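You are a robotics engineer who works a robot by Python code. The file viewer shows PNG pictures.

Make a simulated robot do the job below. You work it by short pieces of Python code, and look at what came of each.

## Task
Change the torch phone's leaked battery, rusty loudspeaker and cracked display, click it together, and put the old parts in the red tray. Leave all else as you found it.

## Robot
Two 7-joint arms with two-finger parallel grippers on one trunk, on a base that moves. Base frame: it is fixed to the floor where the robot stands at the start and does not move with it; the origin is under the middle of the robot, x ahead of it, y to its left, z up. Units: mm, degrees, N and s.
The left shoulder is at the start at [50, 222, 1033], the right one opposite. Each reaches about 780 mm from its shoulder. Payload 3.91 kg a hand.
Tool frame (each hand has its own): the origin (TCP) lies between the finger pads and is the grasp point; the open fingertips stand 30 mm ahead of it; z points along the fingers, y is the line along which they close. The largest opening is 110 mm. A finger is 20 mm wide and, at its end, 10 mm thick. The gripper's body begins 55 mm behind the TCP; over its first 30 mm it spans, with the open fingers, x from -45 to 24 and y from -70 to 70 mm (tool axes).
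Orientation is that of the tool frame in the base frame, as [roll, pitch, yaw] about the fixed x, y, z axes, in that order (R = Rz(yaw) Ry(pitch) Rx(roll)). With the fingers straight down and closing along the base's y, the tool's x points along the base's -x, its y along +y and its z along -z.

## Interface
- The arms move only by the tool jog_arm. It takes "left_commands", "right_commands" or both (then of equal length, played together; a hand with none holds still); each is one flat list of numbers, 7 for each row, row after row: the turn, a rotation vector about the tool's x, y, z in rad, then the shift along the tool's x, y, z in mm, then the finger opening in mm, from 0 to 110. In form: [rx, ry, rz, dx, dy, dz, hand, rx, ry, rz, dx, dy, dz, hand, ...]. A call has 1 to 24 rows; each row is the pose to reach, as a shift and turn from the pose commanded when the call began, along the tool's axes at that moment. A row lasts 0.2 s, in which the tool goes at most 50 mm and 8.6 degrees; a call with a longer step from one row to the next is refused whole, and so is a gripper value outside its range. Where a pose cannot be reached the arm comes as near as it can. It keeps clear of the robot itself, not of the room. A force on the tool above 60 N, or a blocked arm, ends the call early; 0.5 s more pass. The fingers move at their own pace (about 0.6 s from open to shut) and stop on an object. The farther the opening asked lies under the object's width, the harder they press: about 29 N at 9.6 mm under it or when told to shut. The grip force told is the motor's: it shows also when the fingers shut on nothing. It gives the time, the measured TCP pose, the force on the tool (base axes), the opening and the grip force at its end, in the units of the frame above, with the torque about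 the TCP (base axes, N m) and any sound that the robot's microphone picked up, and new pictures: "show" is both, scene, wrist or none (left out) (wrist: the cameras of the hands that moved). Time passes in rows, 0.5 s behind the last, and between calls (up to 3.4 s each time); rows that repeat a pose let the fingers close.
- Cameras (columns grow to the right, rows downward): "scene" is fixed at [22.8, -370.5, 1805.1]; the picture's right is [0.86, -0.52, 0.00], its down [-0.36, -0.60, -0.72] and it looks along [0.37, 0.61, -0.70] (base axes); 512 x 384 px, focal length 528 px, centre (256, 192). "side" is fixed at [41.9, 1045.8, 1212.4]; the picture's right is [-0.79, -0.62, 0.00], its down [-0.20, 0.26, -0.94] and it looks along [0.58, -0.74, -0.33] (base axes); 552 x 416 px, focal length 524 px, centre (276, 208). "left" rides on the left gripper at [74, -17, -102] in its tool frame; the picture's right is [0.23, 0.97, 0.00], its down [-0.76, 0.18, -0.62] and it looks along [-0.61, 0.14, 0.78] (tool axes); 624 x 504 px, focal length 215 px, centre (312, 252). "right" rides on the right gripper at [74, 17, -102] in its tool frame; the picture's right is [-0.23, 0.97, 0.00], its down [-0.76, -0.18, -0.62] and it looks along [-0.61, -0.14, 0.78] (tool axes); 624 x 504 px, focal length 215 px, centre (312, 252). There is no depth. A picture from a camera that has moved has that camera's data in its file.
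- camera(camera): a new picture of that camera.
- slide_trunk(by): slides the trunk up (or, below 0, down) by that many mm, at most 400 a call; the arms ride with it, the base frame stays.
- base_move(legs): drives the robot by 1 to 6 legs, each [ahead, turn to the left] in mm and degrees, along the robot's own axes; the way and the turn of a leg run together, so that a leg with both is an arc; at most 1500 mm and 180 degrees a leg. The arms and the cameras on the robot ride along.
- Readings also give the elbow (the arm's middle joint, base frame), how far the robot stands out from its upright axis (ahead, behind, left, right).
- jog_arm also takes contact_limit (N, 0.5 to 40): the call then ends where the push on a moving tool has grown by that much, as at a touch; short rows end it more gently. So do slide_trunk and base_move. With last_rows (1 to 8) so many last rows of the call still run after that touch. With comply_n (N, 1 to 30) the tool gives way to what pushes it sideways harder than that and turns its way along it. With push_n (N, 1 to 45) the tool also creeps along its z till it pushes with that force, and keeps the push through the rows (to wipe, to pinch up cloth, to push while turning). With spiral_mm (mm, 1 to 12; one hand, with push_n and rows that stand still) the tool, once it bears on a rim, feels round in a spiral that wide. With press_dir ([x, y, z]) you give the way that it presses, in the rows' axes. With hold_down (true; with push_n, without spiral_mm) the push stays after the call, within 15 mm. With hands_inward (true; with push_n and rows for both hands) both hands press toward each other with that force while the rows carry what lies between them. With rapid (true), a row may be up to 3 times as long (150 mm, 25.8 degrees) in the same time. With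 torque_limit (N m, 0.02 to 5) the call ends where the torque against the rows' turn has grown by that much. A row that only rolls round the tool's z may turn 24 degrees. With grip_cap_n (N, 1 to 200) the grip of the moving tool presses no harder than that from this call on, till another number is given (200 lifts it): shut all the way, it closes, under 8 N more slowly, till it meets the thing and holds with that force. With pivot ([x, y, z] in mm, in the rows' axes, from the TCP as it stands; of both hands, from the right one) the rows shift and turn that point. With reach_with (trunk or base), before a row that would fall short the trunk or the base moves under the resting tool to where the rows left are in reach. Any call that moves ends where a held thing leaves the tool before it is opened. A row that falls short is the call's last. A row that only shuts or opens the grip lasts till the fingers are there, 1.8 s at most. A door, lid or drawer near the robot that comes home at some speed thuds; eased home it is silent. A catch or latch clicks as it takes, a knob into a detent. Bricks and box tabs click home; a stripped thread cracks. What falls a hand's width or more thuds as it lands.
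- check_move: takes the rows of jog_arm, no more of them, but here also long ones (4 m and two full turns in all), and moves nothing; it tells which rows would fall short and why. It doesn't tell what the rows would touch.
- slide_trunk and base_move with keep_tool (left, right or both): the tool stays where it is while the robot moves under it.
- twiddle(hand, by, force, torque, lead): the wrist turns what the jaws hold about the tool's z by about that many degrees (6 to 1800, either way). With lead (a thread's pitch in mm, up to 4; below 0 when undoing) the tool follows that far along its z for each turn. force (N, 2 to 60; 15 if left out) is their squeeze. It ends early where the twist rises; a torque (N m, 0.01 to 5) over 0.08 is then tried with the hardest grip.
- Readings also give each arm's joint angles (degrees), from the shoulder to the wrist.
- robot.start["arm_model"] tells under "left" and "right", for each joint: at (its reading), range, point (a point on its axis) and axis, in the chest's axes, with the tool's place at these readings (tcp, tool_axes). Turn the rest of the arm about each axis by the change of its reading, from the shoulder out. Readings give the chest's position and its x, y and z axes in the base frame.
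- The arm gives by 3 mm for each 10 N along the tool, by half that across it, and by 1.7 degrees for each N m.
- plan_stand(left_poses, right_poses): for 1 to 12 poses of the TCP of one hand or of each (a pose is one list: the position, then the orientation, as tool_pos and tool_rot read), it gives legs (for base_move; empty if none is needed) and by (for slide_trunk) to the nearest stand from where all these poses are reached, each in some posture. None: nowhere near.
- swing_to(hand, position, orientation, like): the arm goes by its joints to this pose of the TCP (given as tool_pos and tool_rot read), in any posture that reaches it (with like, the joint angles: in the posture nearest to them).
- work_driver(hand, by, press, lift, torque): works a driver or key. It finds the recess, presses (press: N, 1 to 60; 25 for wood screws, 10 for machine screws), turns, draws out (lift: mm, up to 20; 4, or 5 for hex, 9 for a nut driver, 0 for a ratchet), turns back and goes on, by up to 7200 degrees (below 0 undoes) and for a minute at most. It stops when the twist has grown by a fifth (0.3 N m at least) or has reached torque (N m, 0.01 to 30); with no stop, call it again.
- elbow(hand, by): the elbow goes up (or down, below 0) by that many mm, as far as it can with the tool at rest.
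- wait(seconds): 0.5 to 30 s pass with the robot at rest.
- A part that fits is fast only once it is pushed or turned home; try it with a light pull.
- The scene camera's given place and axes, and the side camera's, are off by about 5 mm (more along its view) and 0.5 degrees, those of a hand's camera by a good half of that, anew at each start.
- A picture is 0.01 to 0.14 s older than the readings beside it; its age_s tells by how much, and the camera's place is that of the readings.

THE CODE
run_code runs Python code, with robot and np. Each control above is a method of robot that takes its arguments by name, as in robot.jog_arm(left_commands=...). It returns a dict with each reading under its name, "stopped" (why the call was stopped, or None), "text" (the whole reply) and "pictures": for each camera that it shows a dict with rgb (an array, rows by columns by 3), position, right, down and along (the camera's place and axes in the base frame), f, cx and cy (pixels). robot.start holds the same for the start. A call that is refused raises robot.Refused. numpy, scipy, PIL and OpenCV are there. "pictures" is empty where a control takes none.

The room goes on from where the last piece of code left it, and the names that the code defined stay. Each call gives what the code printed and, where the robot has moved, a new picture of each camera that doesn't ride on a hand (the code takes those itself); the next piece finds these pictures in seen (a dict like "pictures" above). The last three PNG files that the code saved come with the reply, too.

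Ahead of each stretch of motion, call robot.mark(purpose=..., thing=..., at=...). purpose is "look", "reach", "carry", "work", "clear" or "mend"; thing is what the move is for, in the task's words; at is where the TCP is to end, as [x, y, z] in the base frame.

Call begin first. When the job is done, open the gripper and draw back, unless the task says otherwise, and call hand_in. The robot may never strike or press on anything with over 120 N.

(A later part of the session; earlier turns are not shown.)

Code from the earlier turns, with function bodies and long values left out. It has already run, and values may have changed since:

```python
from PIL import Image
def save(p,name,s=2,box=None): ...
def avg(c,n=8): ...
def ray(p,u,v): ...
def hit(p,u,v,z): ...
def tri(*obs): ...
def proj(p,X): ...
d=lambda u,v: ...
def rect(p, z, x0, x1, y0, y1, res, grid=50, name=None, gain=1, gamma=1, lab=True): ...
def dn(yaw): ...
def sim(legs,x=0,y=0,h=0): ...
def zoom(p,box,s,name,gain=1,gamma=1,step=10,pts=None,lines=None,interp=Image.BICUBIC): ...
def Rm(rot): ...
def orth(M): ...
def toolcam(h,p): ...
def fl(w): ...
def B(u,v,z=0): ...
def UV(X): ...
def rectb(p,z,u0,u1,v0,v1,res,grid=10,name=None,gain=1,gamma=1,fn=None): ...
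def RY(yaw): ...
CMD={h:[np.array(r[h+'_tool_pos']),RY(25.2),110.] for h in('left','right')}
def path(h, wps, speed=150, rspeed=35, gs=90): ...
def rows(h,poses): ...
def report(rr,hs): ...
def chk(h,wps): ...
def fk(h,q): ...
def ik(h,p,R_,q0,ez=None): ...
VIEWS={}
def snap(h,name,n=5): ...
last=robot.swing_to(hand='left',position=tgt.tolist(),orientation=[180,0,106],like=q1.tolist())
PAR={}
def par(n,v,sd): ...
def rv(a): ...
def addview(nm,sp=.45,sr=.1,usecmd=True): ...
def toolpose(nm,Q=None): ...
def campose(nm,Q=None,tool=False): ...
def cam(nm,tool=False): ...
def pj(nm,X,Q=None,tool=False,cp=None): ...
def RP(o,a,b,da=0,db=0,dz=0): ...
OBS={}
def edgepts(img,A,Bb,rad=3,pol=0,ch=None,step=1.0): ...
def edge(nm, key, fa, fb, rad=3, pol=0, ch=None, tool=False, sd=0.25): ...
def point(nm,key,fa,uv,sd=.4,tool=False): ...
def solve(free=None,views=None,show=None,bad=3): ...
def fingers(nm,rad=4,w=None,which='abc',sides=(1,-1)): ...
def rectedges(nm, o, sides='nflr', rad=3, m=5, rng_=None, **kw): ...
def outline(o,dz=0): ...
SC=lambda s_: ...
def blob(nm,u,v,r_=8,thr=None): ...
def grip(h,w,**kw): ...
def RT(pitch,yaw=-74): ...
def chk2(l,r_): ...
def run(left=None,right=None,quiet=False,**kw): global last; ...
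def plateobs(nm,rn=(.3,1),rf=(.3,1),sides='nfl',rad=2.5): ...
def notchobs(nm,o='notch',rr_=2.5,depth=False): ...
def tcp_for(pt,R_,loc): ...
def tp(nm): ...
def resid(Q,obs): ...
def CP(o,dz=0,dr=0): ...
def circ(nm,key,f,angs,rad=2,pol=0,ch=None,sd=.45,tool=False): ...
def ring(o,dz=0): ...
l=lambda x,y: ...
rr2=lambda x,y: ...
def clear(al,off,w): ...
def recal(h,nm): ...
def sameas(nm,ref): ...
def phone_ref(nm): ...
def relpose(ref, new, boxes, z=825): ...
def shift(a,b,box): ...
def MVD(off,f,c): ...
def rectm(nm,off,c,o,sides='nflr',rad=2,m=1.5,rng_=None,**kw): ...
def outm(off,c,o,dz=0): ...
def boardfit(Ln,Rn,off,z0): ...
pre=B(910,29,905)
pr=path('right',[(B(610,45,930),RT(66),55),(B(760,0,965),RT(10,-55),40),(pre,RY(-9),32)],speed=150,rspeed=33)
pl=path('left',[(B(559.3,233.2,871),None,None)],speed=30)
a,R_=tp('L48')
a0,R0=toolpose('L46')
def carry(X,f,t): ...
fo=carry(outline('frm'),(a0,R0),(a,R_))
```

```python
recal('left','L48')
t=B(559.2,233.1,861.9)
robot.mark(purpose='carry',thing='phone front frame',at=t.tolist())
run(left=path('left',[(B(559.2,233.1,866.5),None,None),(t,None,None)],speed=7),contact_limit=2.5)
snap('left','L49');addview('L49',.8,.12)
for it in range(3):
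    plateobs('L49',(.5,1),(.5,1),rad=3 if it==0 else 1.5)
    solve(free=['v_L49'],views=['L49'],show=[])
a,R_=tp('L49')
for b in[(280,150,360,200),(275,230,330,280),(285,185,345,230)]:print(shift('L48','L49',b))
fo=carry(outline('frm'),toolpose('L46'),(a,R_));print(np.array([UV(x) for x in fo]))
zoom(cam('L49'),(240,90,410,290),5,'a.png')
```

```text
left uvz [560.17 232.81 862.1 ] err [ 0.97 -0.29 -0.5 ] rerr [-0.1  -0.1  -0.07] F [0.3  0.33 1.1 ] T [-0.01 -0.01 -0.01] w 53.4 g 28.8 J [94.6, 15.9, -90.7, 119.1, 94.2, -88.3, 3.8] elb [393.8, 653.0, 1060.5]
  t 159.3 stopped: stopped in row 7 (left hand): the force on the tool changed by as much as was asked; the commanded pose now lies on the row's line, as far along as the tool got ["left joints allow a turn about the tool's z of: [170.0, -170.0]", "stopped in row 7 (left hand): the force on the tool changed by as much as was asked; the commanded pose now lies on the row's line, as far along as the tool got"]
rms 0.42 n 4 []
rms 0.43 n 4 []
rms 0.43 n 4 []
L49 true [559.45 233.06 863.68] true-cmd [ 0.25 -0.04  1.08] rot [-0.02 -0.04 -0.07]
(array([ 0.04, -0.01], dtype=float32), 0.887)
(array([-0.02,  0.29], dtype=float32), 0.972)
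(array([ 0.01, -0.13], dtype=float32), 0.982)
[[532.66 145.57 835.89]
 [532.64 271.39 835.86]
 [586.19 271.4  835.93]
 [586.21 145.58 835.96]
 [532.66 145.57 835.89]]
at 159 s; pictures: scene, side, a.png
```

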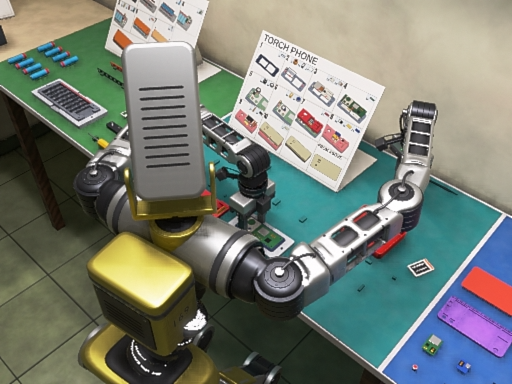

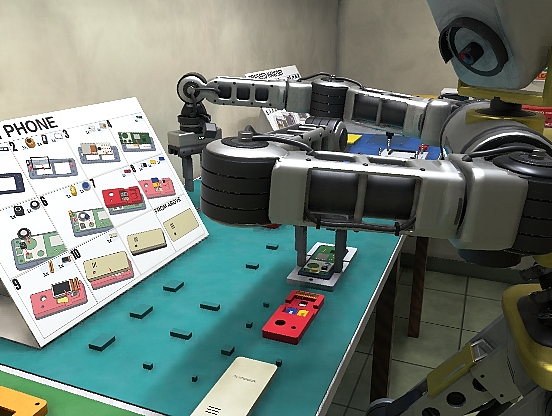

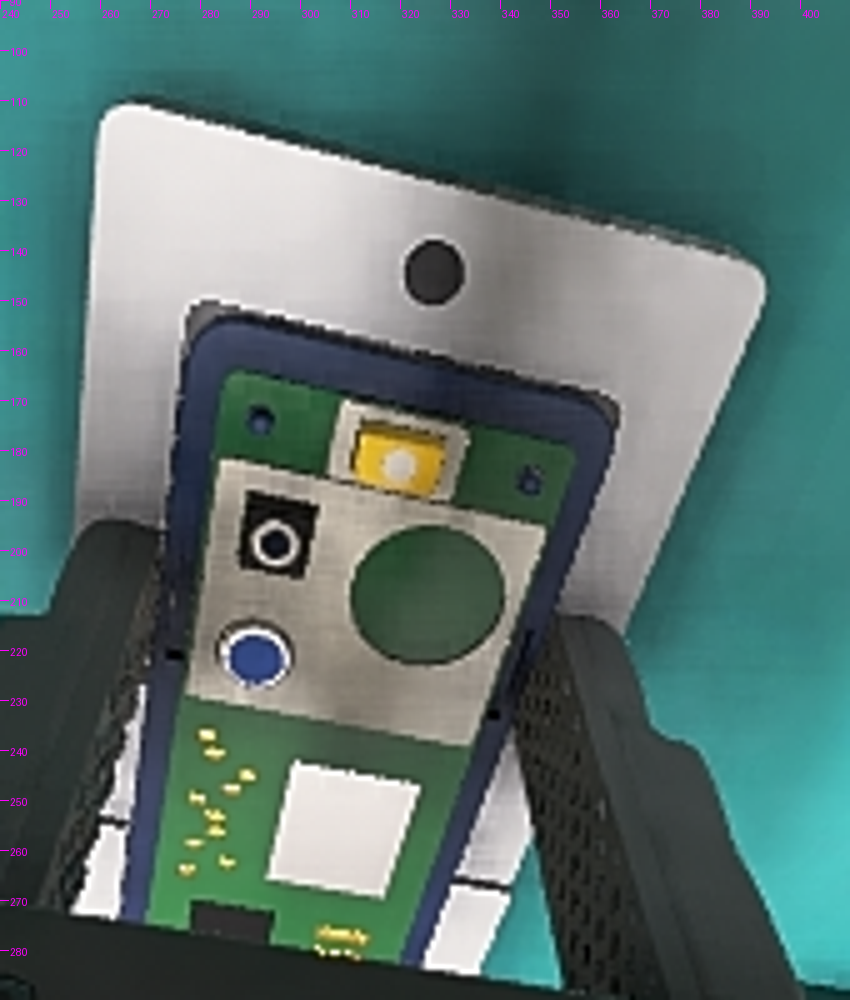

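```python
solve(free=['v_L49'],views=['L49']);solve(free=['v_L48'],views=['L48'])
print(PAR['scr'])
# pocket edge from views with the empty nest
for nm in['L48','L49']:
    rectb(cam(nm),832.5,510,610,180,300,.12,grid=5,name='a.png' if nm=='L48' else 'b.png',gamma=.8)
s=avg('side',8);zoom(s,(280,235,370,300),12,'c.png',gamma=.8)
print([k for k in VIEWS])
```

```text
rms 0.43 n 4 []
  v_L49 [-0.3   0.03  1.06  0.02 -0.   -0.04] +- [0.12 0.1  0.27 0.12 0.12 0.1 ]
rms 0.32 n 4 []
  v_L48 [-0.45  0.32 -0.6  -0.    0.   -0.04] +- [0.13 0.11 0.29 0.12 0.12 0.1 ]
[71.94  0.92]
['R0', 'R1', 'L0', 'L1', 'R2', 'L2', 'L3', 'S0', 'D0', 'L4', 'L5', 'R3', 'L6', 'R4', 'L7', 'R5', 'L8', 'L9', 'R6', 'L10', 'L11', 'R7', 'L12', 'R8', 'L13', 'R9', 'L14', 'L15', 'L16', 'R10', 'R11', 'L17', 'L18', 'R12', 'L19', 'L20', 'R13', 'L21', 'R14', 'L22', 'L23', 'R15', 'L24', 'R16', 'L25', 'L26', 'R17', 'L27', 'R18', 'L28', 'L29', 'R19', 'L30', 'L31', 'L32', 'R20', 'L33', 'R21', 'L34', 'R22', 'L35', 'L36', 'L37', 'L38', 'R23', 'L39', 'R24', 'L40', 'R25', 'R26', 'L41', 'R27', 'L42', 'L43', 'R28', 'L44', 'R29', 'L45', 'R30', 'L46', 'R31', 'L47', 'L48', 'R32', 'L49']
at 159 s; pictures: a.png, b.png, c.png
```

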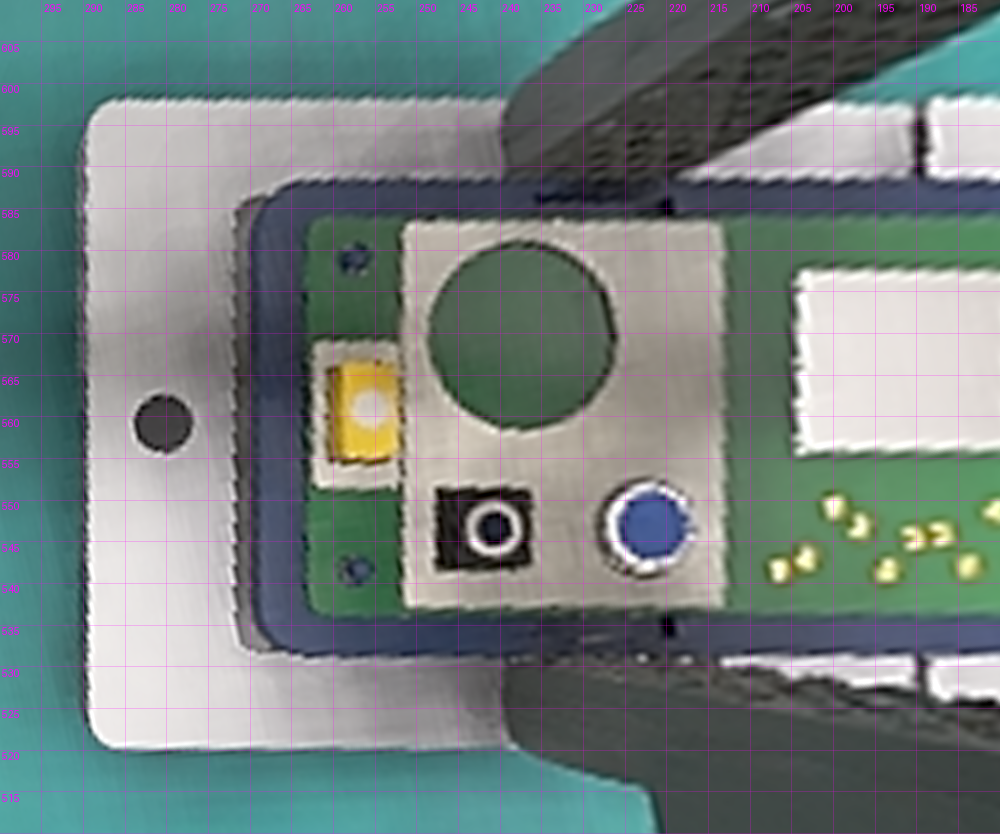

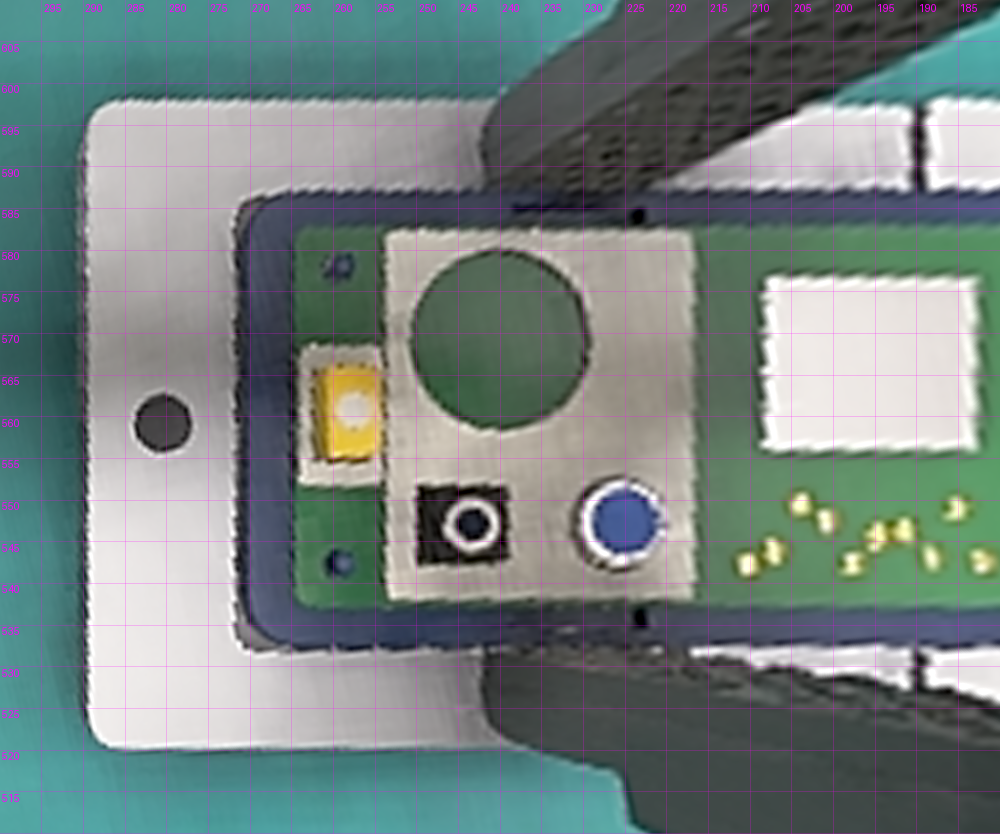

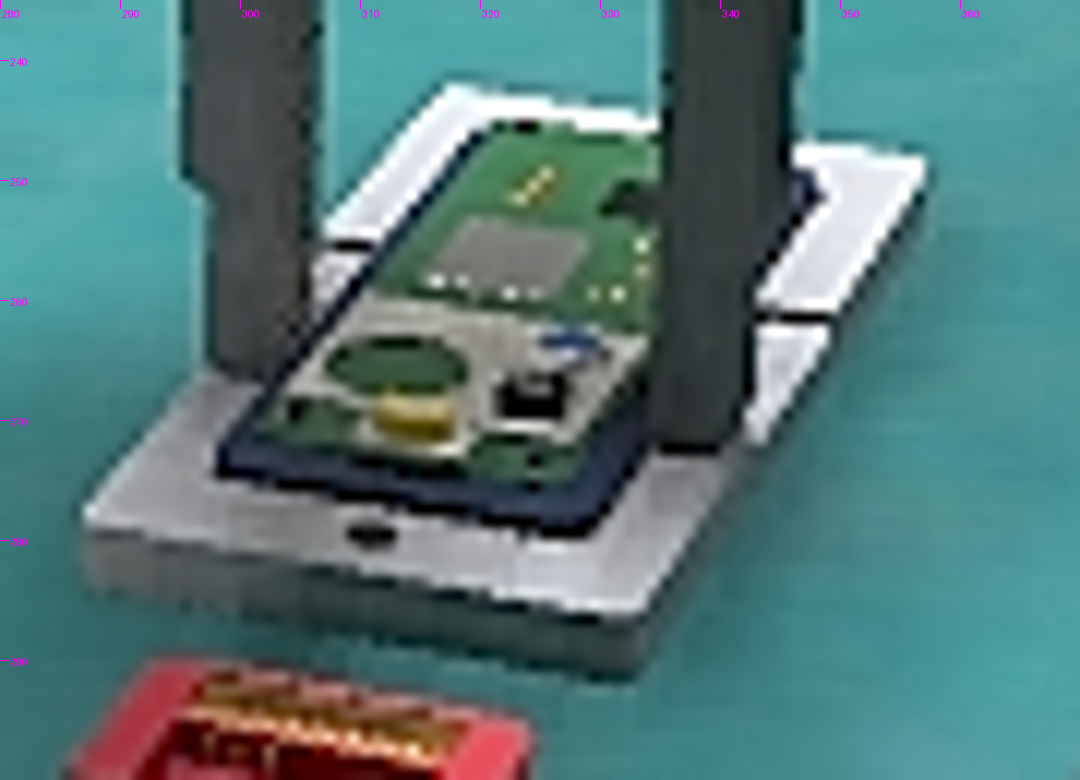

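```python
recal('left','L49')
t=B(559.15,233.15,862.1)
robot.mark(purpose='carry',thing='phone front frame',at=t.tolist())
p1=B(559.15,233.15,863.6);R_=CMD['left'][1]
run(left=[(p1,R_,42),(B(559.15,233.15,862.9),R_,42),(t,R_,42),(t,R_,42),(t,R_,42),(t,R_,42)])
print(last['left_mean force'],UV(last['left_wrist_torque']))
snap('left','L50');addview('L50',.8,.12)
for it in range(3):
    plateobs('L50',(.5,1),(.5,1),rad=3 if it==0 else 1.5)
    solve(free=['v_L50'],views=['L50'],show=[])
a,R_=tp('L50')
for b in[(280,150,360,200),(275,230,330,280),(285,185,345,230)]:print(shift('L49','L50',b))
fo=carry(outline('frm'),toolpose('L46'),(a,R_));print(np.array([UV(x) for x in fo]))
s2=avg('side',8);zoom(s2,(280,235,370,300),12,'c.png',gamma=.8)
```

```text
left uvz [560.17 232.81 862.1 ] err [ 1.02 -0.34  0.  ] rerr [ 0.   -0.1  -0.07] F [-0.33  1.76  2.8 ] T [-0.07 -0.01  0.05] w 53.4 g 28.8 J [94.6, 15.9, -90.7, 119.0, 94.1, -88.3, 3.8] elb [393.8, 653.0, 1060.5]
  t 160.5 stopped: None ["left joints allow a turn about the tool's z of: [170.0, -170.0]"]
[-0.38, 0.76, 2.59] [-0.07 -0.01  0.05]
rms 0.43 n 4 []
rms 0.42 n 4 []
rms 0.42 n 4 []
L50 true [559.45 233.03 863.57] true-cmd [ 0.3  -0.12  1.47] rot [ 0.03 -0.04 -0.07]
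(array([-0.  , -0.03], dtype=float32), 0.998)
(array([-0.01,  0.06], dtype=float32), 0.998)
(array([ 0.01, -0.02], dtype=float32), 0.997)
[[532.66 145.57 835.71]
 [532.64 271.39 835.78]
 [586.19 271.39 835.86]
 [586.2  145.57 835.79]
 [532.66 145.57 835.71]]
at 161 s; pictures: scene, side, c.png
```

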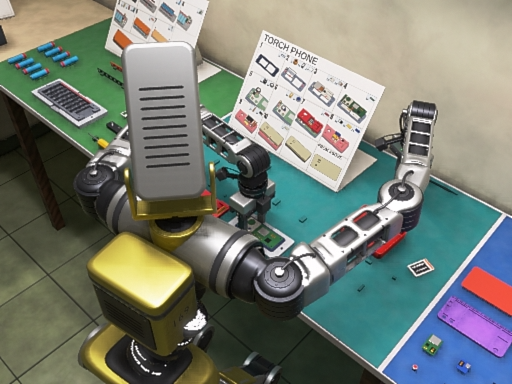

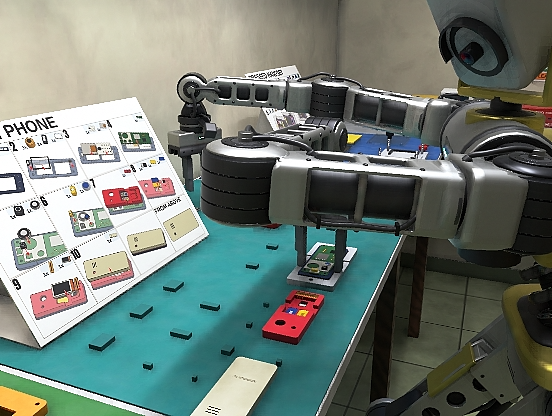

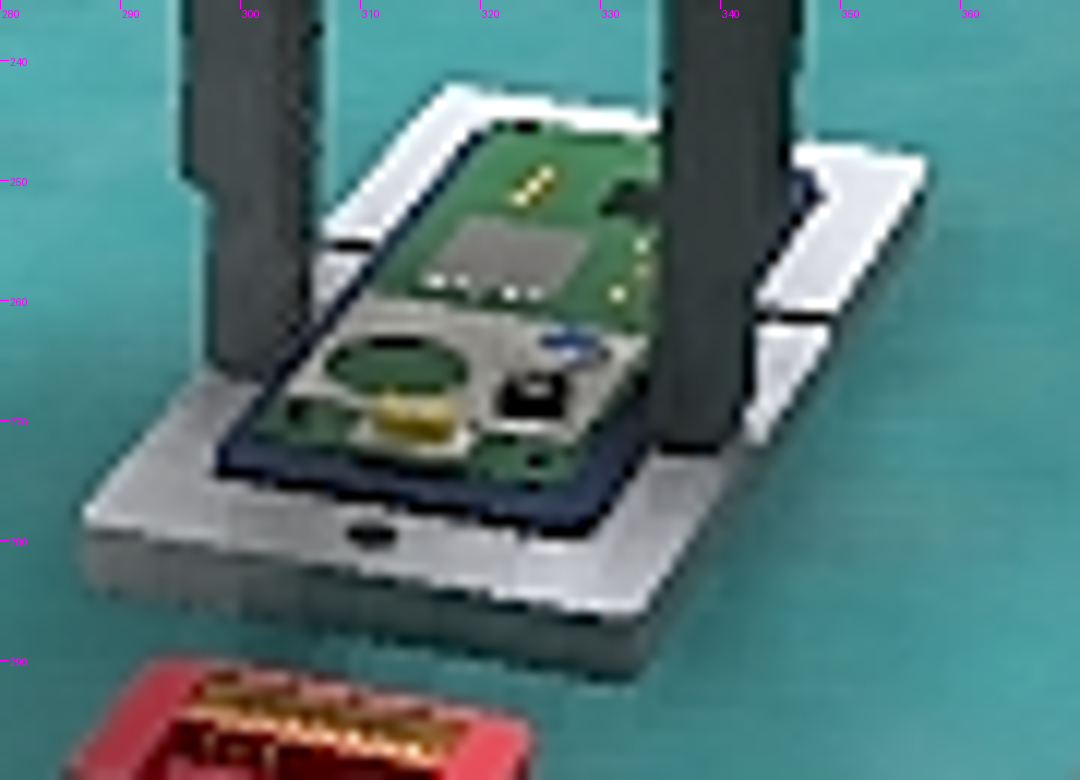

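```python
for k in['S0','D0']: print(k,VIEWS[k]['rgb'].shape,VIEWS[k]['position'])
k='D0' if VIEWS['D0']['rgb'].shape[0]==416 else 'S0'
zoom(VIEWS[k],(280,235,370,300),12,'a.png',gamma=.8)
zoom(cam('L4'),(240,90,410,290),5,'b.png',gamma=.8)
tp('L4');tp('L5');tp('L3')
for nm in['L3','L4','L5','L48','L49','L50']: print(nm,UV(VIEWS[nm]['meas'][0]),UV(VIEWS[nm]['cmd'][0]),UV(toolpose(nm)[0]))
```

```text
S0 (384, 512, 3) [  22.8 -370.5 1805.1]
D0 (416, 552, 3) [  41.9 1045.8 1212.4]
L4 true [559.11 208.65 870.71] true-cmd [-0.24  0.25 -0.29] rot [0.08 0.06 0.13]
L5 true [559.46 208.39 884.68] true-cmd [ 0.11 -0.01 -0.32] rot [0.08 0.08 0.11]
L3 true [558.42 207.17 895.21] true-cmd [-0.58  0.17  0.21] rot [0.1  0.06 0.12]
L3 [557.59 206.4  895.1 ] [559. 207. 895.] [558.42 207.17 895.21]
L4 [558.69 208.79 869.8 ] [559.35 208.4  871.  ] [559.11 208.65 870.71]
L5 [559.54 208.13 884.2 ] [559.35 208.4  885.  ] [559.46 208.39 884.68]
L48 [559.02 233.15 869.8 ] [559.3 233.2 871. ] [558.84 233.48 869.9 ]
L49 [560.17 232.81 862.1 ] [559.2 233.1 862.6] [559.45 233.06 863.68]
L50 [560.17 232.81 862.1 ] [559.15 233.15 862.1 ] [559.45 233.03 863.57]
at 161 s; pictures: a.png, b.png
```

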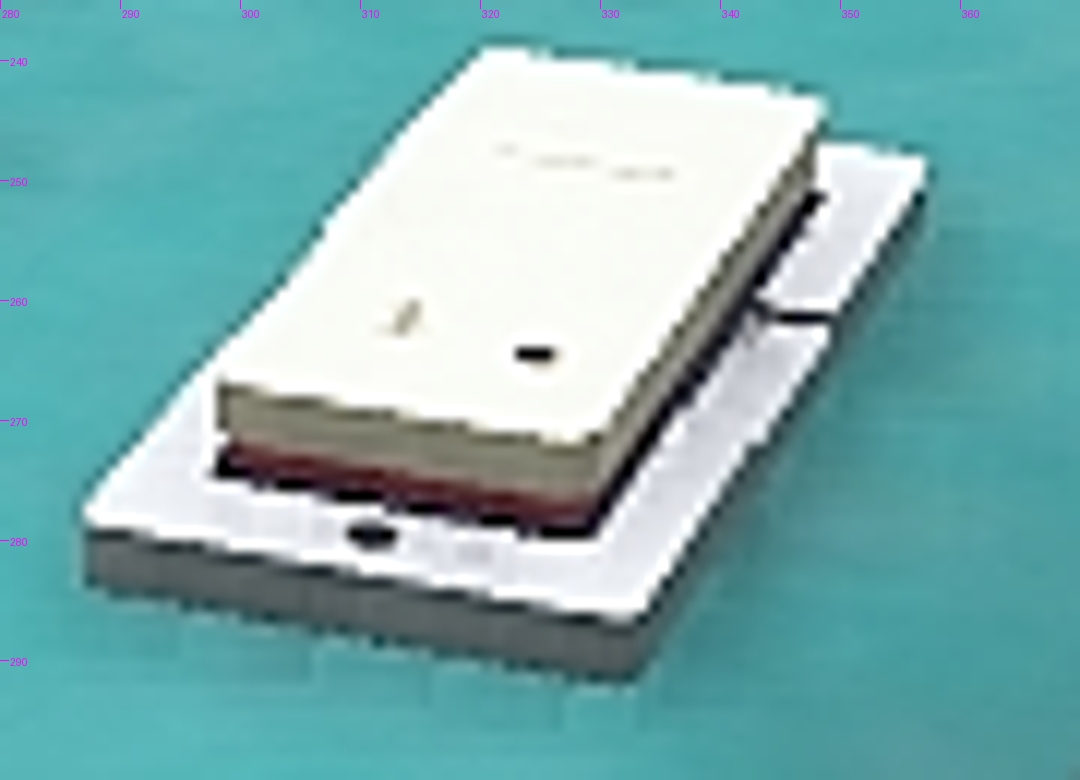

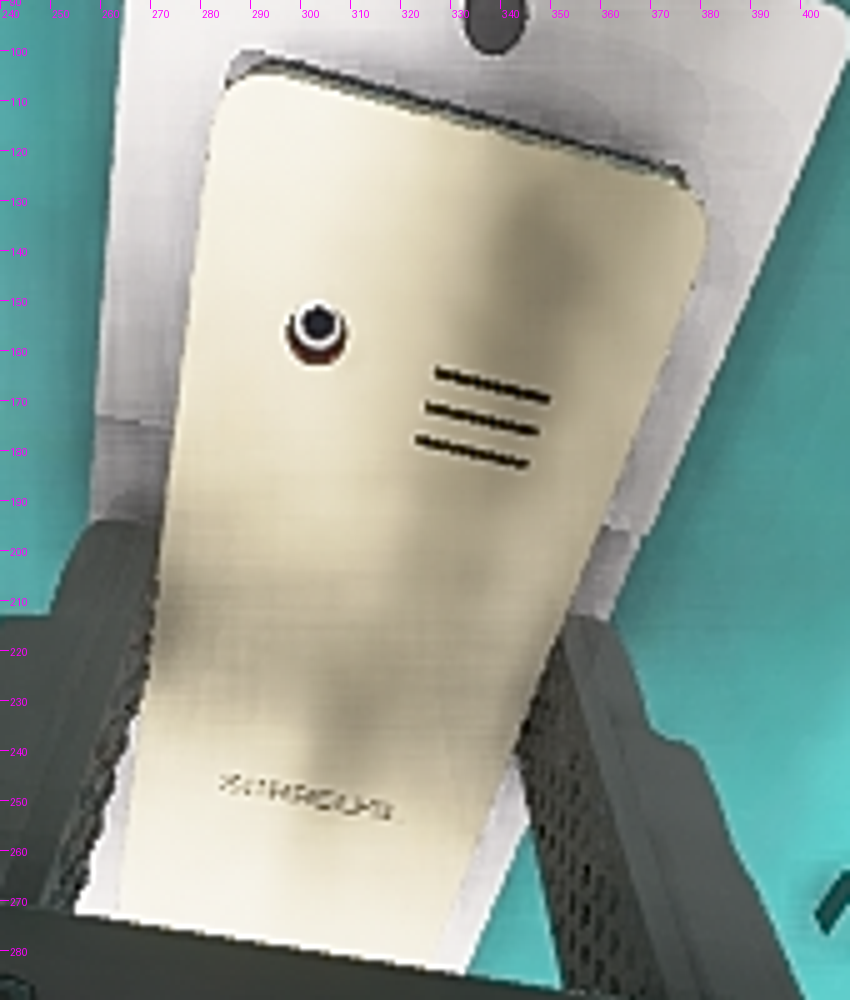

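```python
r=robot.camera(camera='left');print(r.keys());print(r['text'][:600])
zoom(cam('L46'),(270,95,375,175),10,'a.png',lines=[outline('nest')])
ims=[]
for nm in['L7','L8','L20','R3','R4','R5']:
    try:
        I=rectb(cam(nm),832.5,510,610,120,300,.3,grid=0);ims.append(I)
    except Exception as e:print(nm,e)
W=Image.new('RGB',(1200,333*3))
for i,I in enumerate(ims):W.paste(I,(600*(i%2),333*(i//2)))
W.save('b.png')
```

```text
dict_keys(['stopped', 'text', 'taken', 'pictures'])
taken
at 161 s; pictures: a.png, b.png
```

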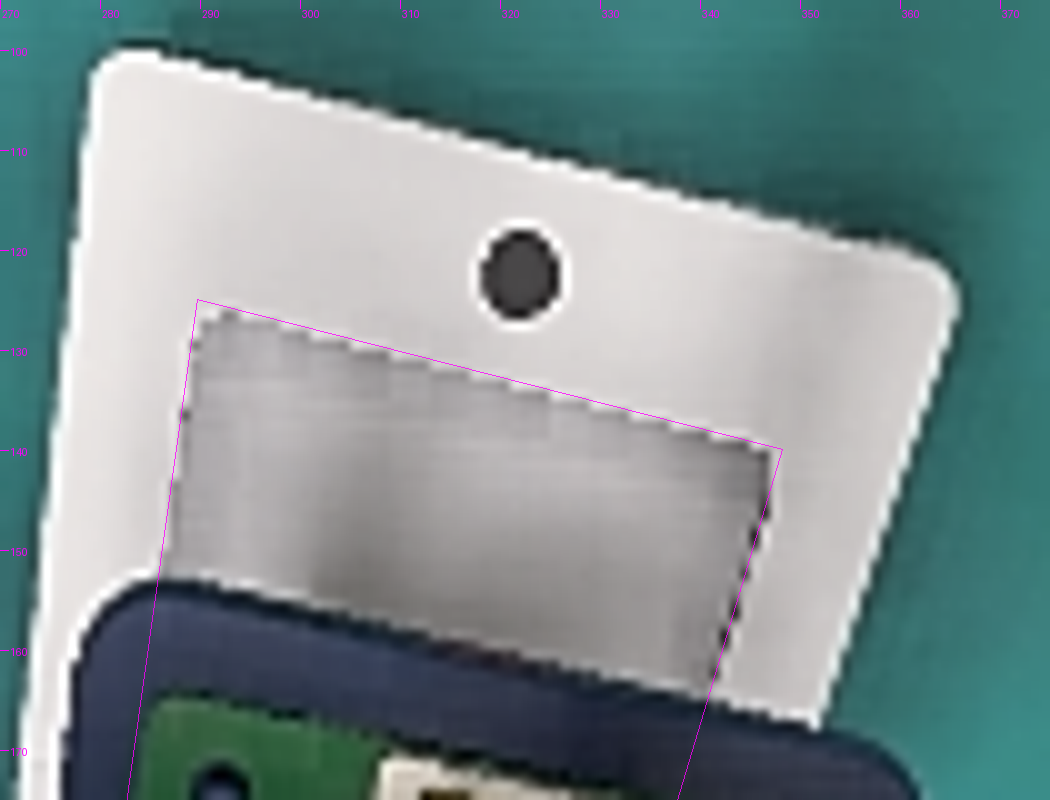

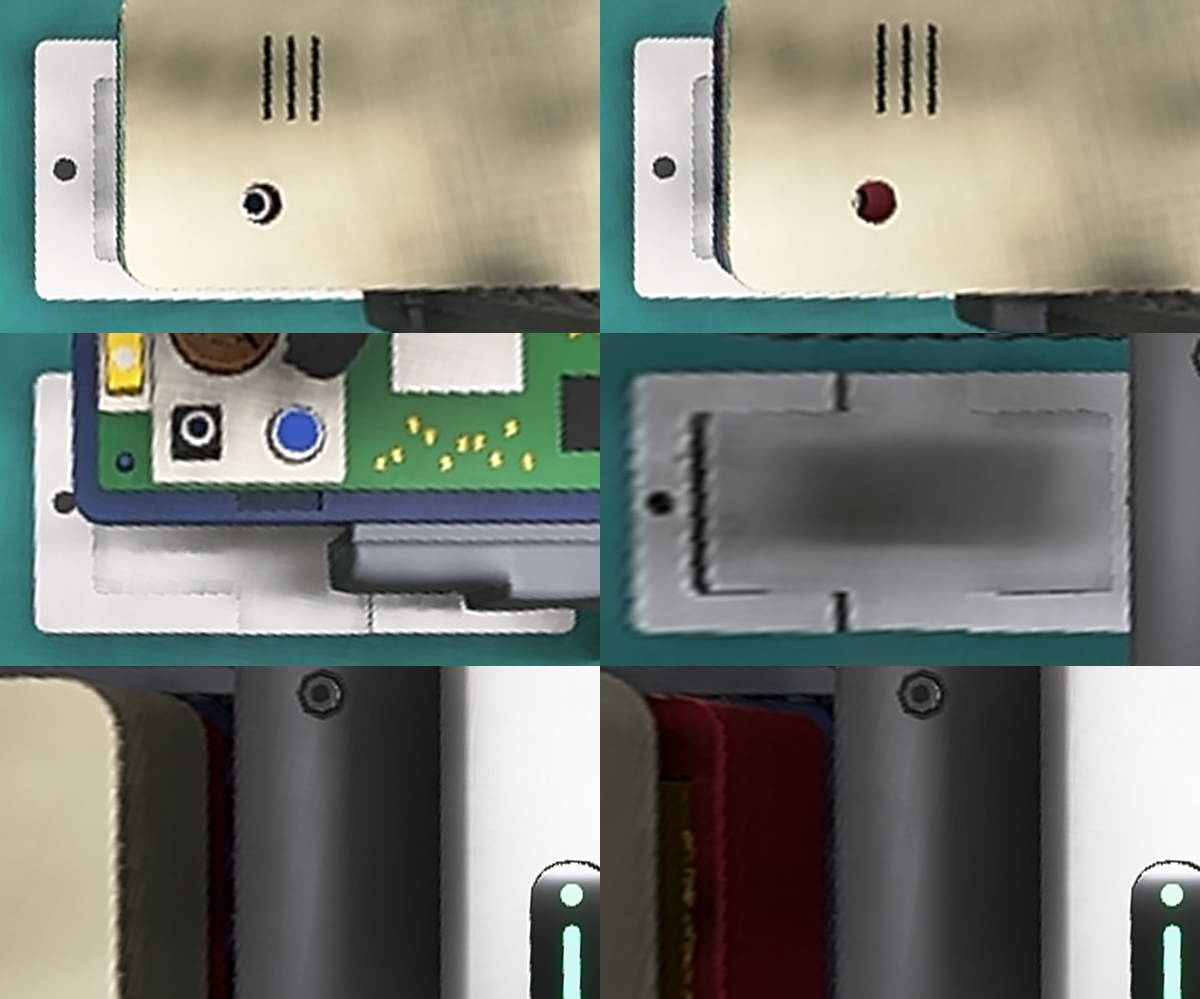

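```python
R_=CMD['left'][1];t=B(558.45,233.15,861.2)
robot.mark(purpose='work',thing='phone front frame',at=t.tolist())
run(left=[(B(558.8,233.15,861.7),R_,42),(t,R_,42),(t,R_,42),(t,R_,42),(t,R_,42)])
print(UV(last['left_mean force']),UV(last['left_wrist_torque']))
def lookplate(nm):
    snap('left',nm);addview(nm,.8,.12)
    for it in range(3):
        plateobs(nm,(.5,1),(.5,1),rad=3 if it==0 else 1.5)
        solve(free=['v_'+nm],views=[nm],show=[])
    return tp(nm)
a,R_=lookplate('L51')
for b in[(280,150,360,200),(275,230,330,280),(285,185,345,230)]:print(shift('L50','L51',b))
fo=carry(outline('frm'),toolpose('L46'),(a,R_));print(np.array([UV(x) for x in fo]))
s3=avg('side',8);zoom(s3,(280,235,370,300),12,'c.png',gamma=.8)
```

```text
left uvz [560.17 232.81 862.1 ] err [ 1.72 -0.34  0.9 ] rerr [ 0.   -0.1  -0.07] F [1.17 2.99 5.1 ] T [-0.05  0.01  0.01] w 53.4 g 29.1 J [94.6, 15.8, -90.7, 119.0, 94.1, -88.3, 3.9] elb [392.4, 656.3, 1061.7]
  t 161.6 stopped: None ["left joints allow a turn about the tool's z of: [170.0, -170.0]"]
[1.52 2.47 4.99] [-0.05  0.01  0.01]
rms 0.44 n 4 []
rms 0.43 n 4 []
rms 0.43 n 4 []
L51 true [559.44 233.02 863.55] true-cmd [ 0.99 -0.13  2.35] rot [ 0.04 -0.05 -0.07]
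(array([0.01, 0.01], dtype=float32), 0.998)
(array([-0.01,  0.03], dtype=float32), 0.999)
(array([-0., -0.], dtype=float32), 0.998)
[[532.65 145.56 835.67]
 [532.63 271.38 835.76]
 [586.18 271.38 835.84]
 [586.19 145.56 835.75]
 [532.65 145.56 835.67]]
at 162 s; pictures: scene, side, c.png
```

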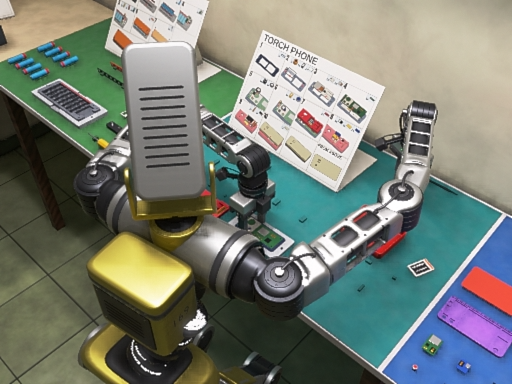

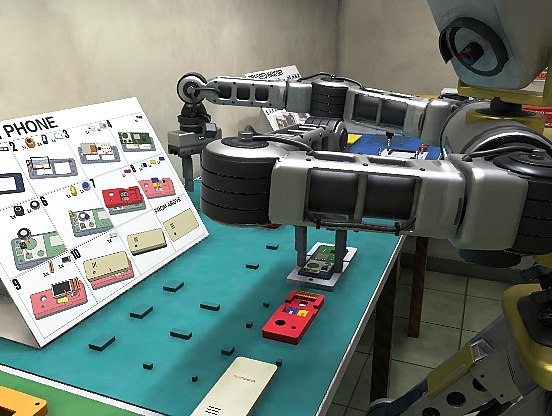

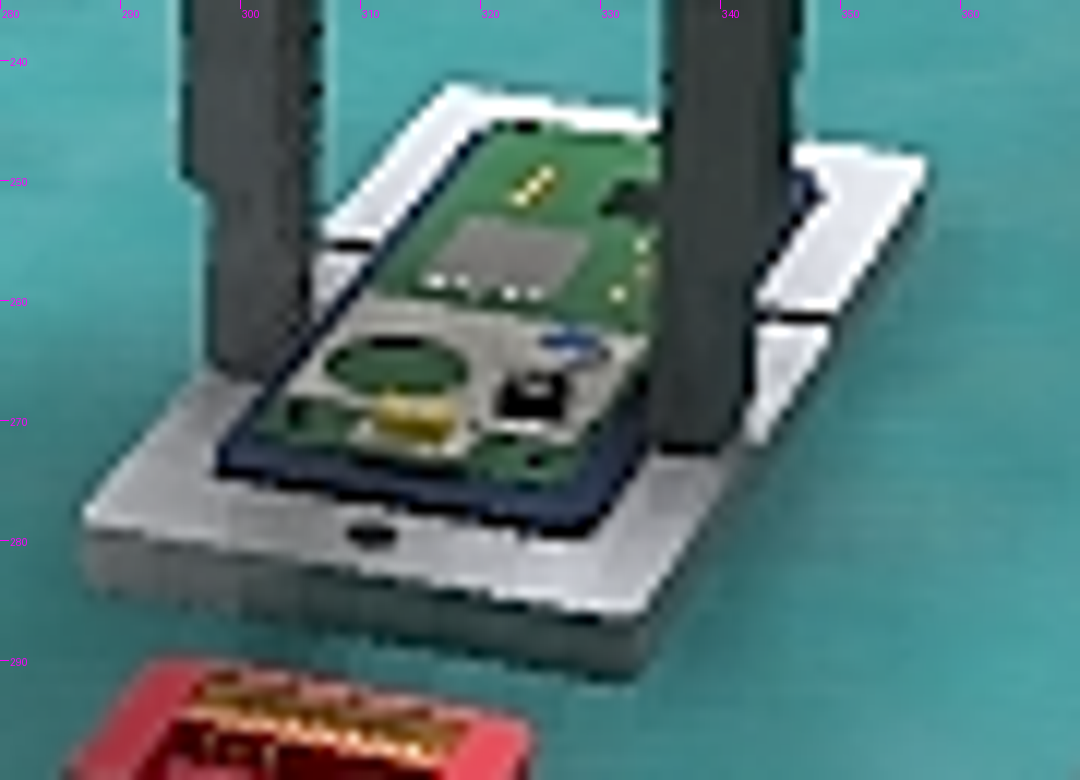

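```python
for it in range(2):
    par('nsp',[917.2,28.6,826.0,10.0],[3,3,.4,.15]) if it==0 else None
    for pol in (1,-1):
        circ('R32','nsp',CP('nsp'),np.arange(0,360,15),1.3,ch=[1,0,0],pol=pol)
        o=OBS[('R32','nsp')];c=pj('R32',B(*PAR['nsp'][:3]));print(pol,np.linalg.norm(o[4]-c,axis=1).mean().round(2),len(o[3]))
R_=CMD['left'][1]
robot.mark(purpose='clear',thing='phone front frame',at=B(548,425,925).tolist())
p0=B(559.4,233.1,863.5)
run(left=[(p0,R_,42),(p0,R_,52),(p0,R_,60),(p0,R_,61)],quiet=True)
pl=path('left',[(B(559.4,233.5,885),None,61),(B(557,270,915),None,61),(B(548,425,925),None,61)],speed=130)
Rs=RY(-9);gp=B(917.2,28.6,0)-Rs@np.array([4.0,0,0]);gp[2]=866
pr=path('right',[(gp,Rs,27)],speed=30)
run(left=pl,right=pr)
snap('right','R33');addview('R33')
zoom(cam('R33'),(280,170,350,240),14,'b.png',lines=[ring('nsp')])
s4=avg('side',8);zoom(s4,(280,235,370,300),12,'c.png',gamma=.8)
```

```text
1 11.05 20
-1 10.56 15
1 11.05 20
-1 10.56 15
left uvz [547.09 424.44 925.8 ] err [-0.91 -0.56  0.8 ] rerr [-0.1  -0.1  -0.07] F [ 0.12  0.8  -0.4 ] T [0.01 0.03 0.05] w 60.8 g 0.2 J [97.8, 57.0, -80.7, 131.5, 103.8, -98.8, -23.3] elb [214.0, 766.2, 1064.1]
right uvz [921.1  28.  865.3] err [ 0.27  1.09 -0.7 ] rerr [0.13 0.05 0.2 ] F [ 0.21 -0.37  0.1 ] T [-0.01  0.    0.  ] w 27.4 g 0.1 J [92.7, 21.0, -93.4, 34.7, -86.5, 90.7, -132.4] elb [639.0, 118.4, 1050.1]
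  t 165.6 stopped: None ["left joints allow a turn about the tool's z of: [150.0, -200.0]", "right joints allow a turn about the tool's z of: [300.0, -40.0]"]
at 166 s; pictures: scene, side, b.png, c.png
```

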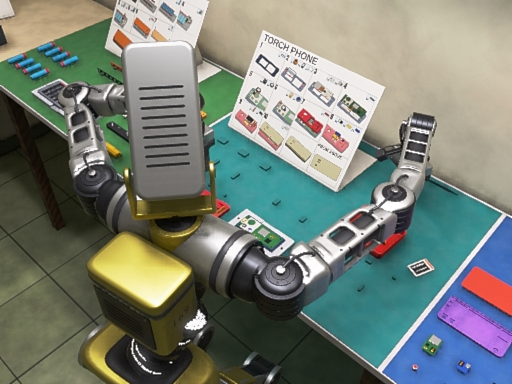

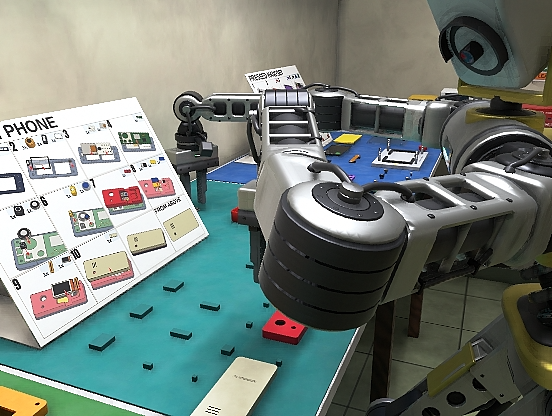

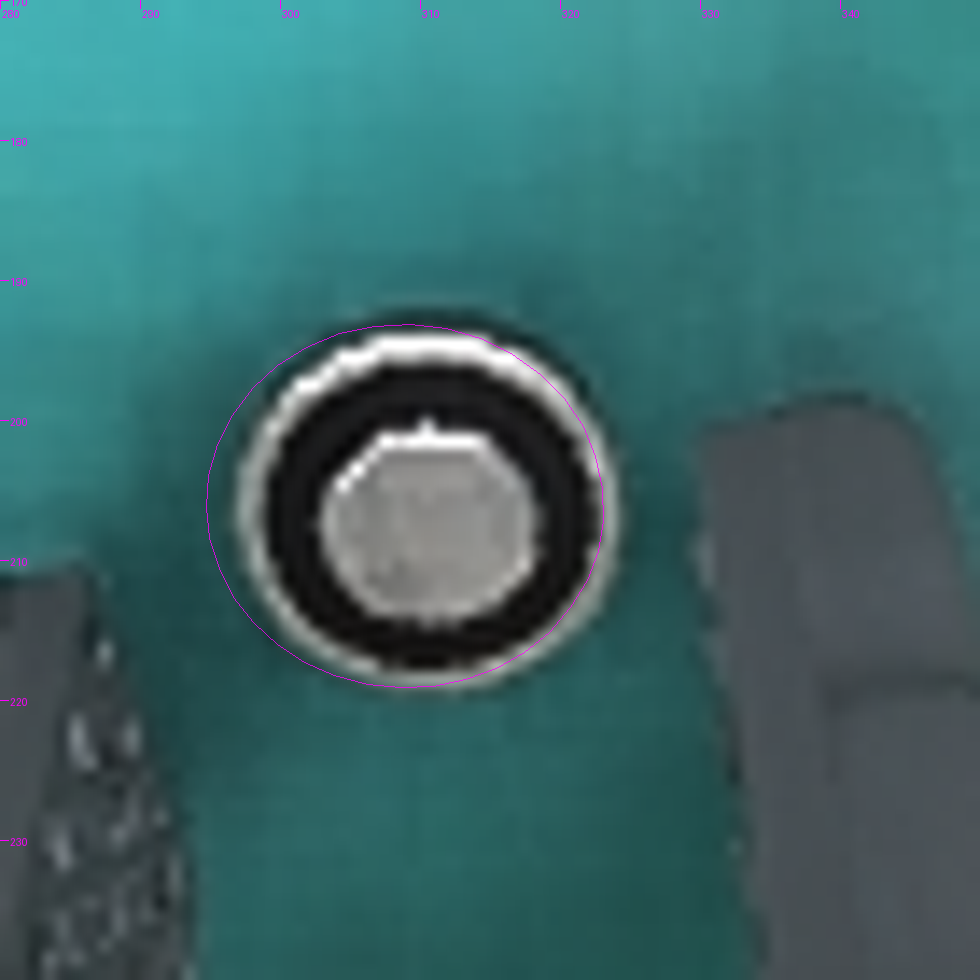

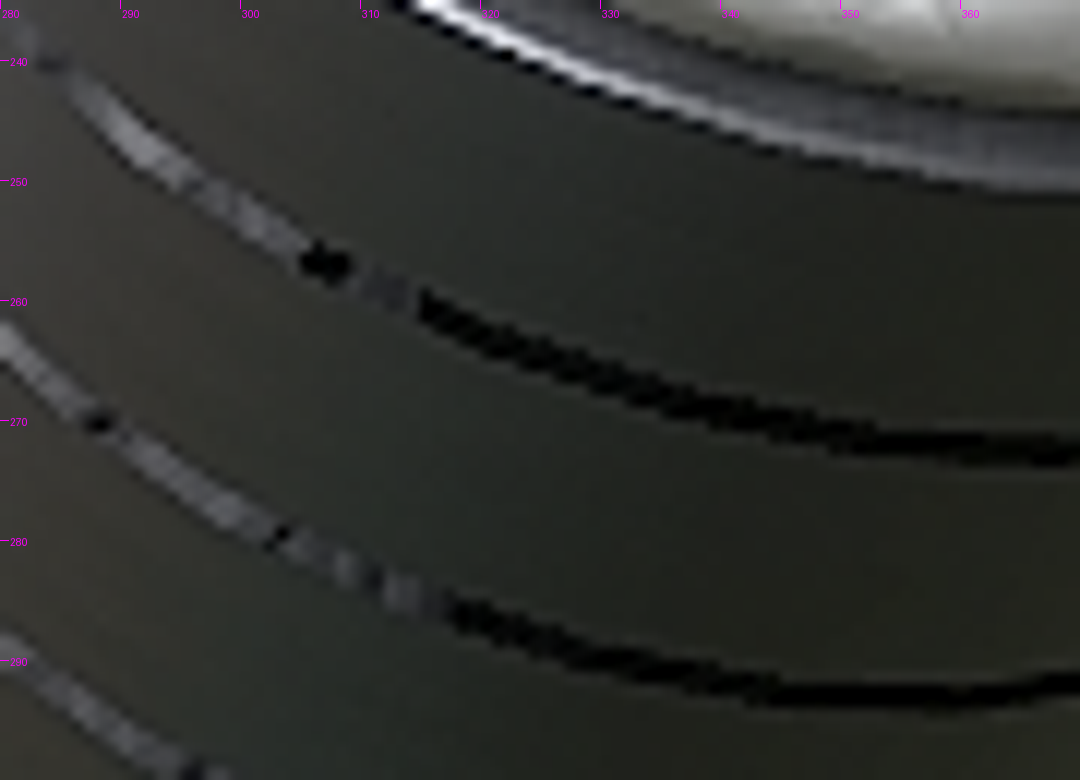

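```python
del OBS[('R32','nsp')]
par('nsp',[*UV(hit(cam('R33'),310.5,206.5,825.7))[:2],825.7,9.7],[3,3,.05,.3])
for it in range(2):
    circ('R33','nsp',CP('nsp'),np.arange(0,360,15),1.3,ch=[1,0,0],pol=1)
    solve(free=['nsp'],views=['R33'])
zoom(cam('R33'),(280,170,350,240),14,'b.png',lines=[ring('nsp')])
tp('R33');recal('right','R33')
gp=B(*PAR['nsp'][:2],0)-Rs@np.array([4.0,0,0]);gp[2]=850.5
robot.mark(purpose='reach',thing='new loudspeaker',at=[gp[0],gp[1],853.9])
g1=gp.copy();g1[2]=858
run(right=path('right',[(g1,None,26),(gp,None,26)],speed=8),contact_limit=1.5)
snap('right','R34');addview('R34')
zoom(cam('R34'),(280,170,350,240),14,'c.png',lines=[ring('nsp')])
```

```text
rms 0.32 n 1 []
  nsp [918.3   29.27 825.7    9.76] +- [0.1  0.1  0.05 0.07]
rms 0.3 n 1 []
  nsp [918.31  29.27 825.7    9.77] +- [0.1  0.1  0.05 0.07]
R33 true [920.96  27.45 865.59] true-cmd [ 0.13  0.54 -0.41] rot [0.05 0.04 0.12]
right uvz [922.52  25.71 852.6 ] err [ 0.59 -1.87 -0.5 ] rerr [ 0.09 -0.04  0.2 ] F [-0.06 -0.19 -0.1 ] T [-0.02  0.02 -0.01] w 26.7 g 0.0 J [91.5, 20.9, -93.5, 34.3, -86.7, 89.5, -132.6] elb [638.6, 116.0, 1046.0]
  t 168.2 stopped: stopped in row 11 (right hand): the force on the tool changed by as much as was asked; the commanded pose now lies on the row's line, as far along as the tool got ["right joints allow a turn about the tool's z of: [300.0, -40.0]", "stopped in row 11 (right hand): the force on the tool changed by as much as was asked; the commanded pose now lies on the row's line, as far along as the tool got"]
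at 168 s; pictures: scene, side, b.png, c.png
```

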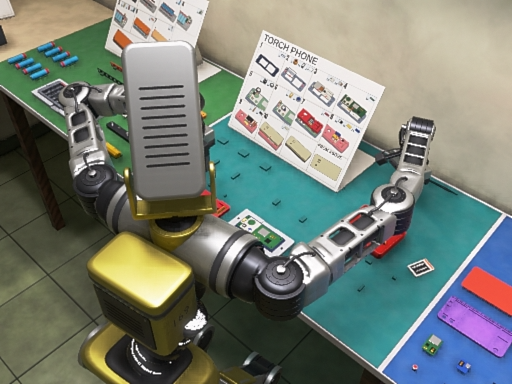

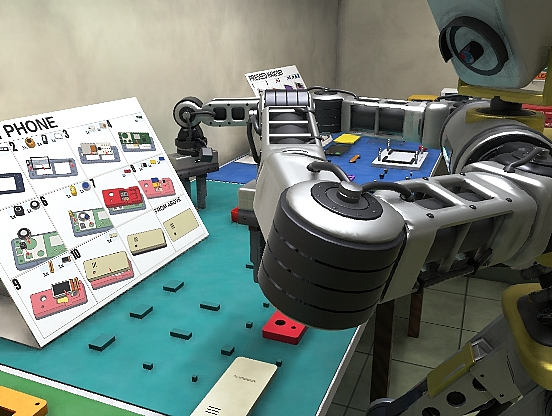

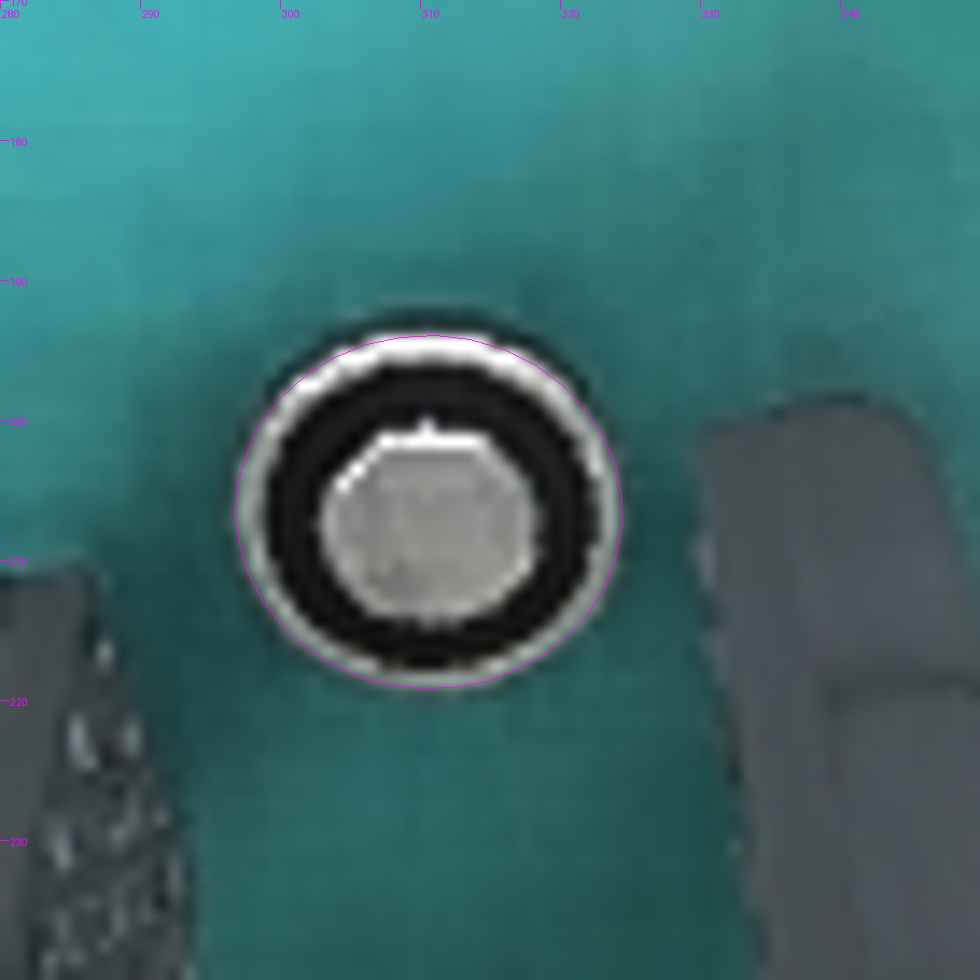

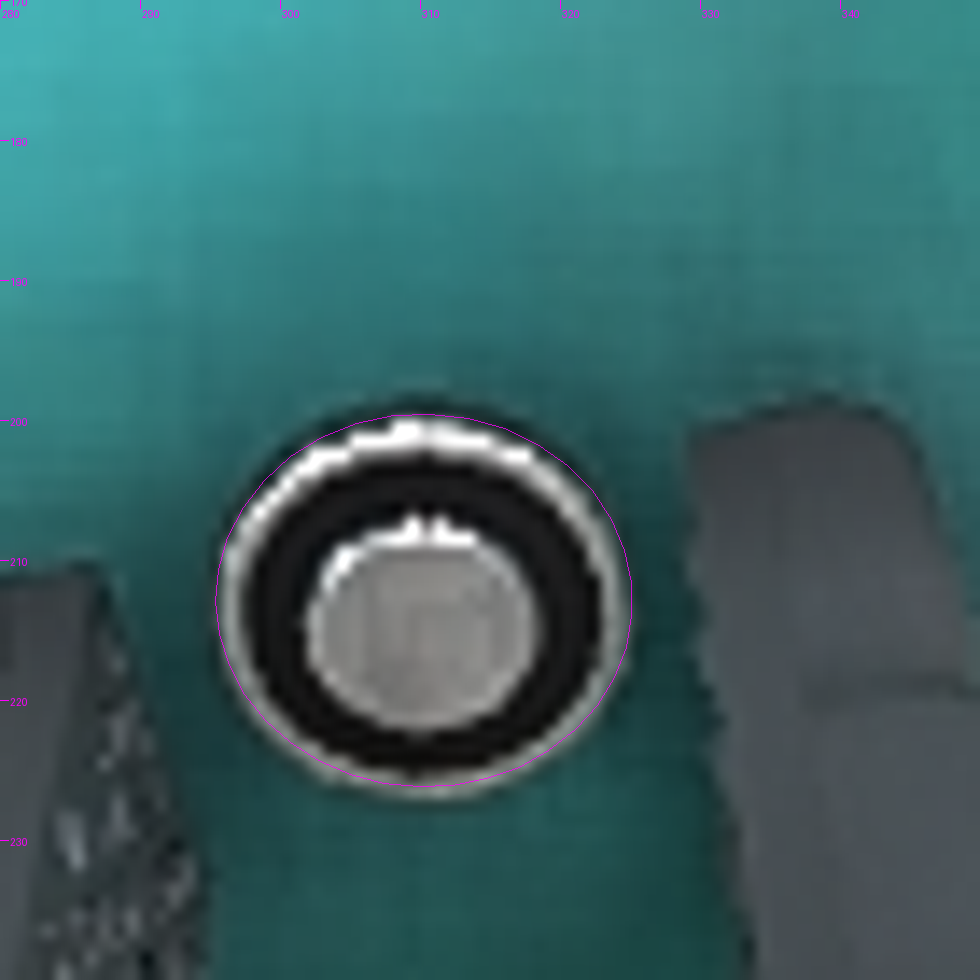

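```python
g=CMD['right'][0]+[0,0,.8]
robot.mark(purpose='reach',thing='new loudspeaker',at=g.tolist())
run(right=[(g,Rs,26),(g,Rs,22),(g,Rs,17),(g,Rs,10),(g,Rs,10)])
snap('right','R35');addview('R35')
zoom(cam('R35'),(280,170,350,240),14,'b.png')
chk('right',[(g+[0,0,50],Rs,10),(B(800,120,930),Rs,10),(B(571.5,242,900),Rs,10),(B(571.5,242,869),Rs,10)])
```

```text
right uvz [922.09  25.63 853.8 ] err [ 0.15 -1.95 -0.1 ] rerr [ 0.09 -0.04  0.2 ] F [-0.41  0.01  0.2 ] T [-0.01 -0.04 -0.03] w 18.4 g 28.9 J [91.6, 20.9, -93.5, 34.3, -86.7, 89.6, -132.6] elb [642.9, 114.0, 1044.8]
  t 169.3 stopped: None ["right joints allow a turn about the tool's z of: [300.0, -40.0]"]
right every row is in reach
at 169 s; pictures: scene, side, b.png
```

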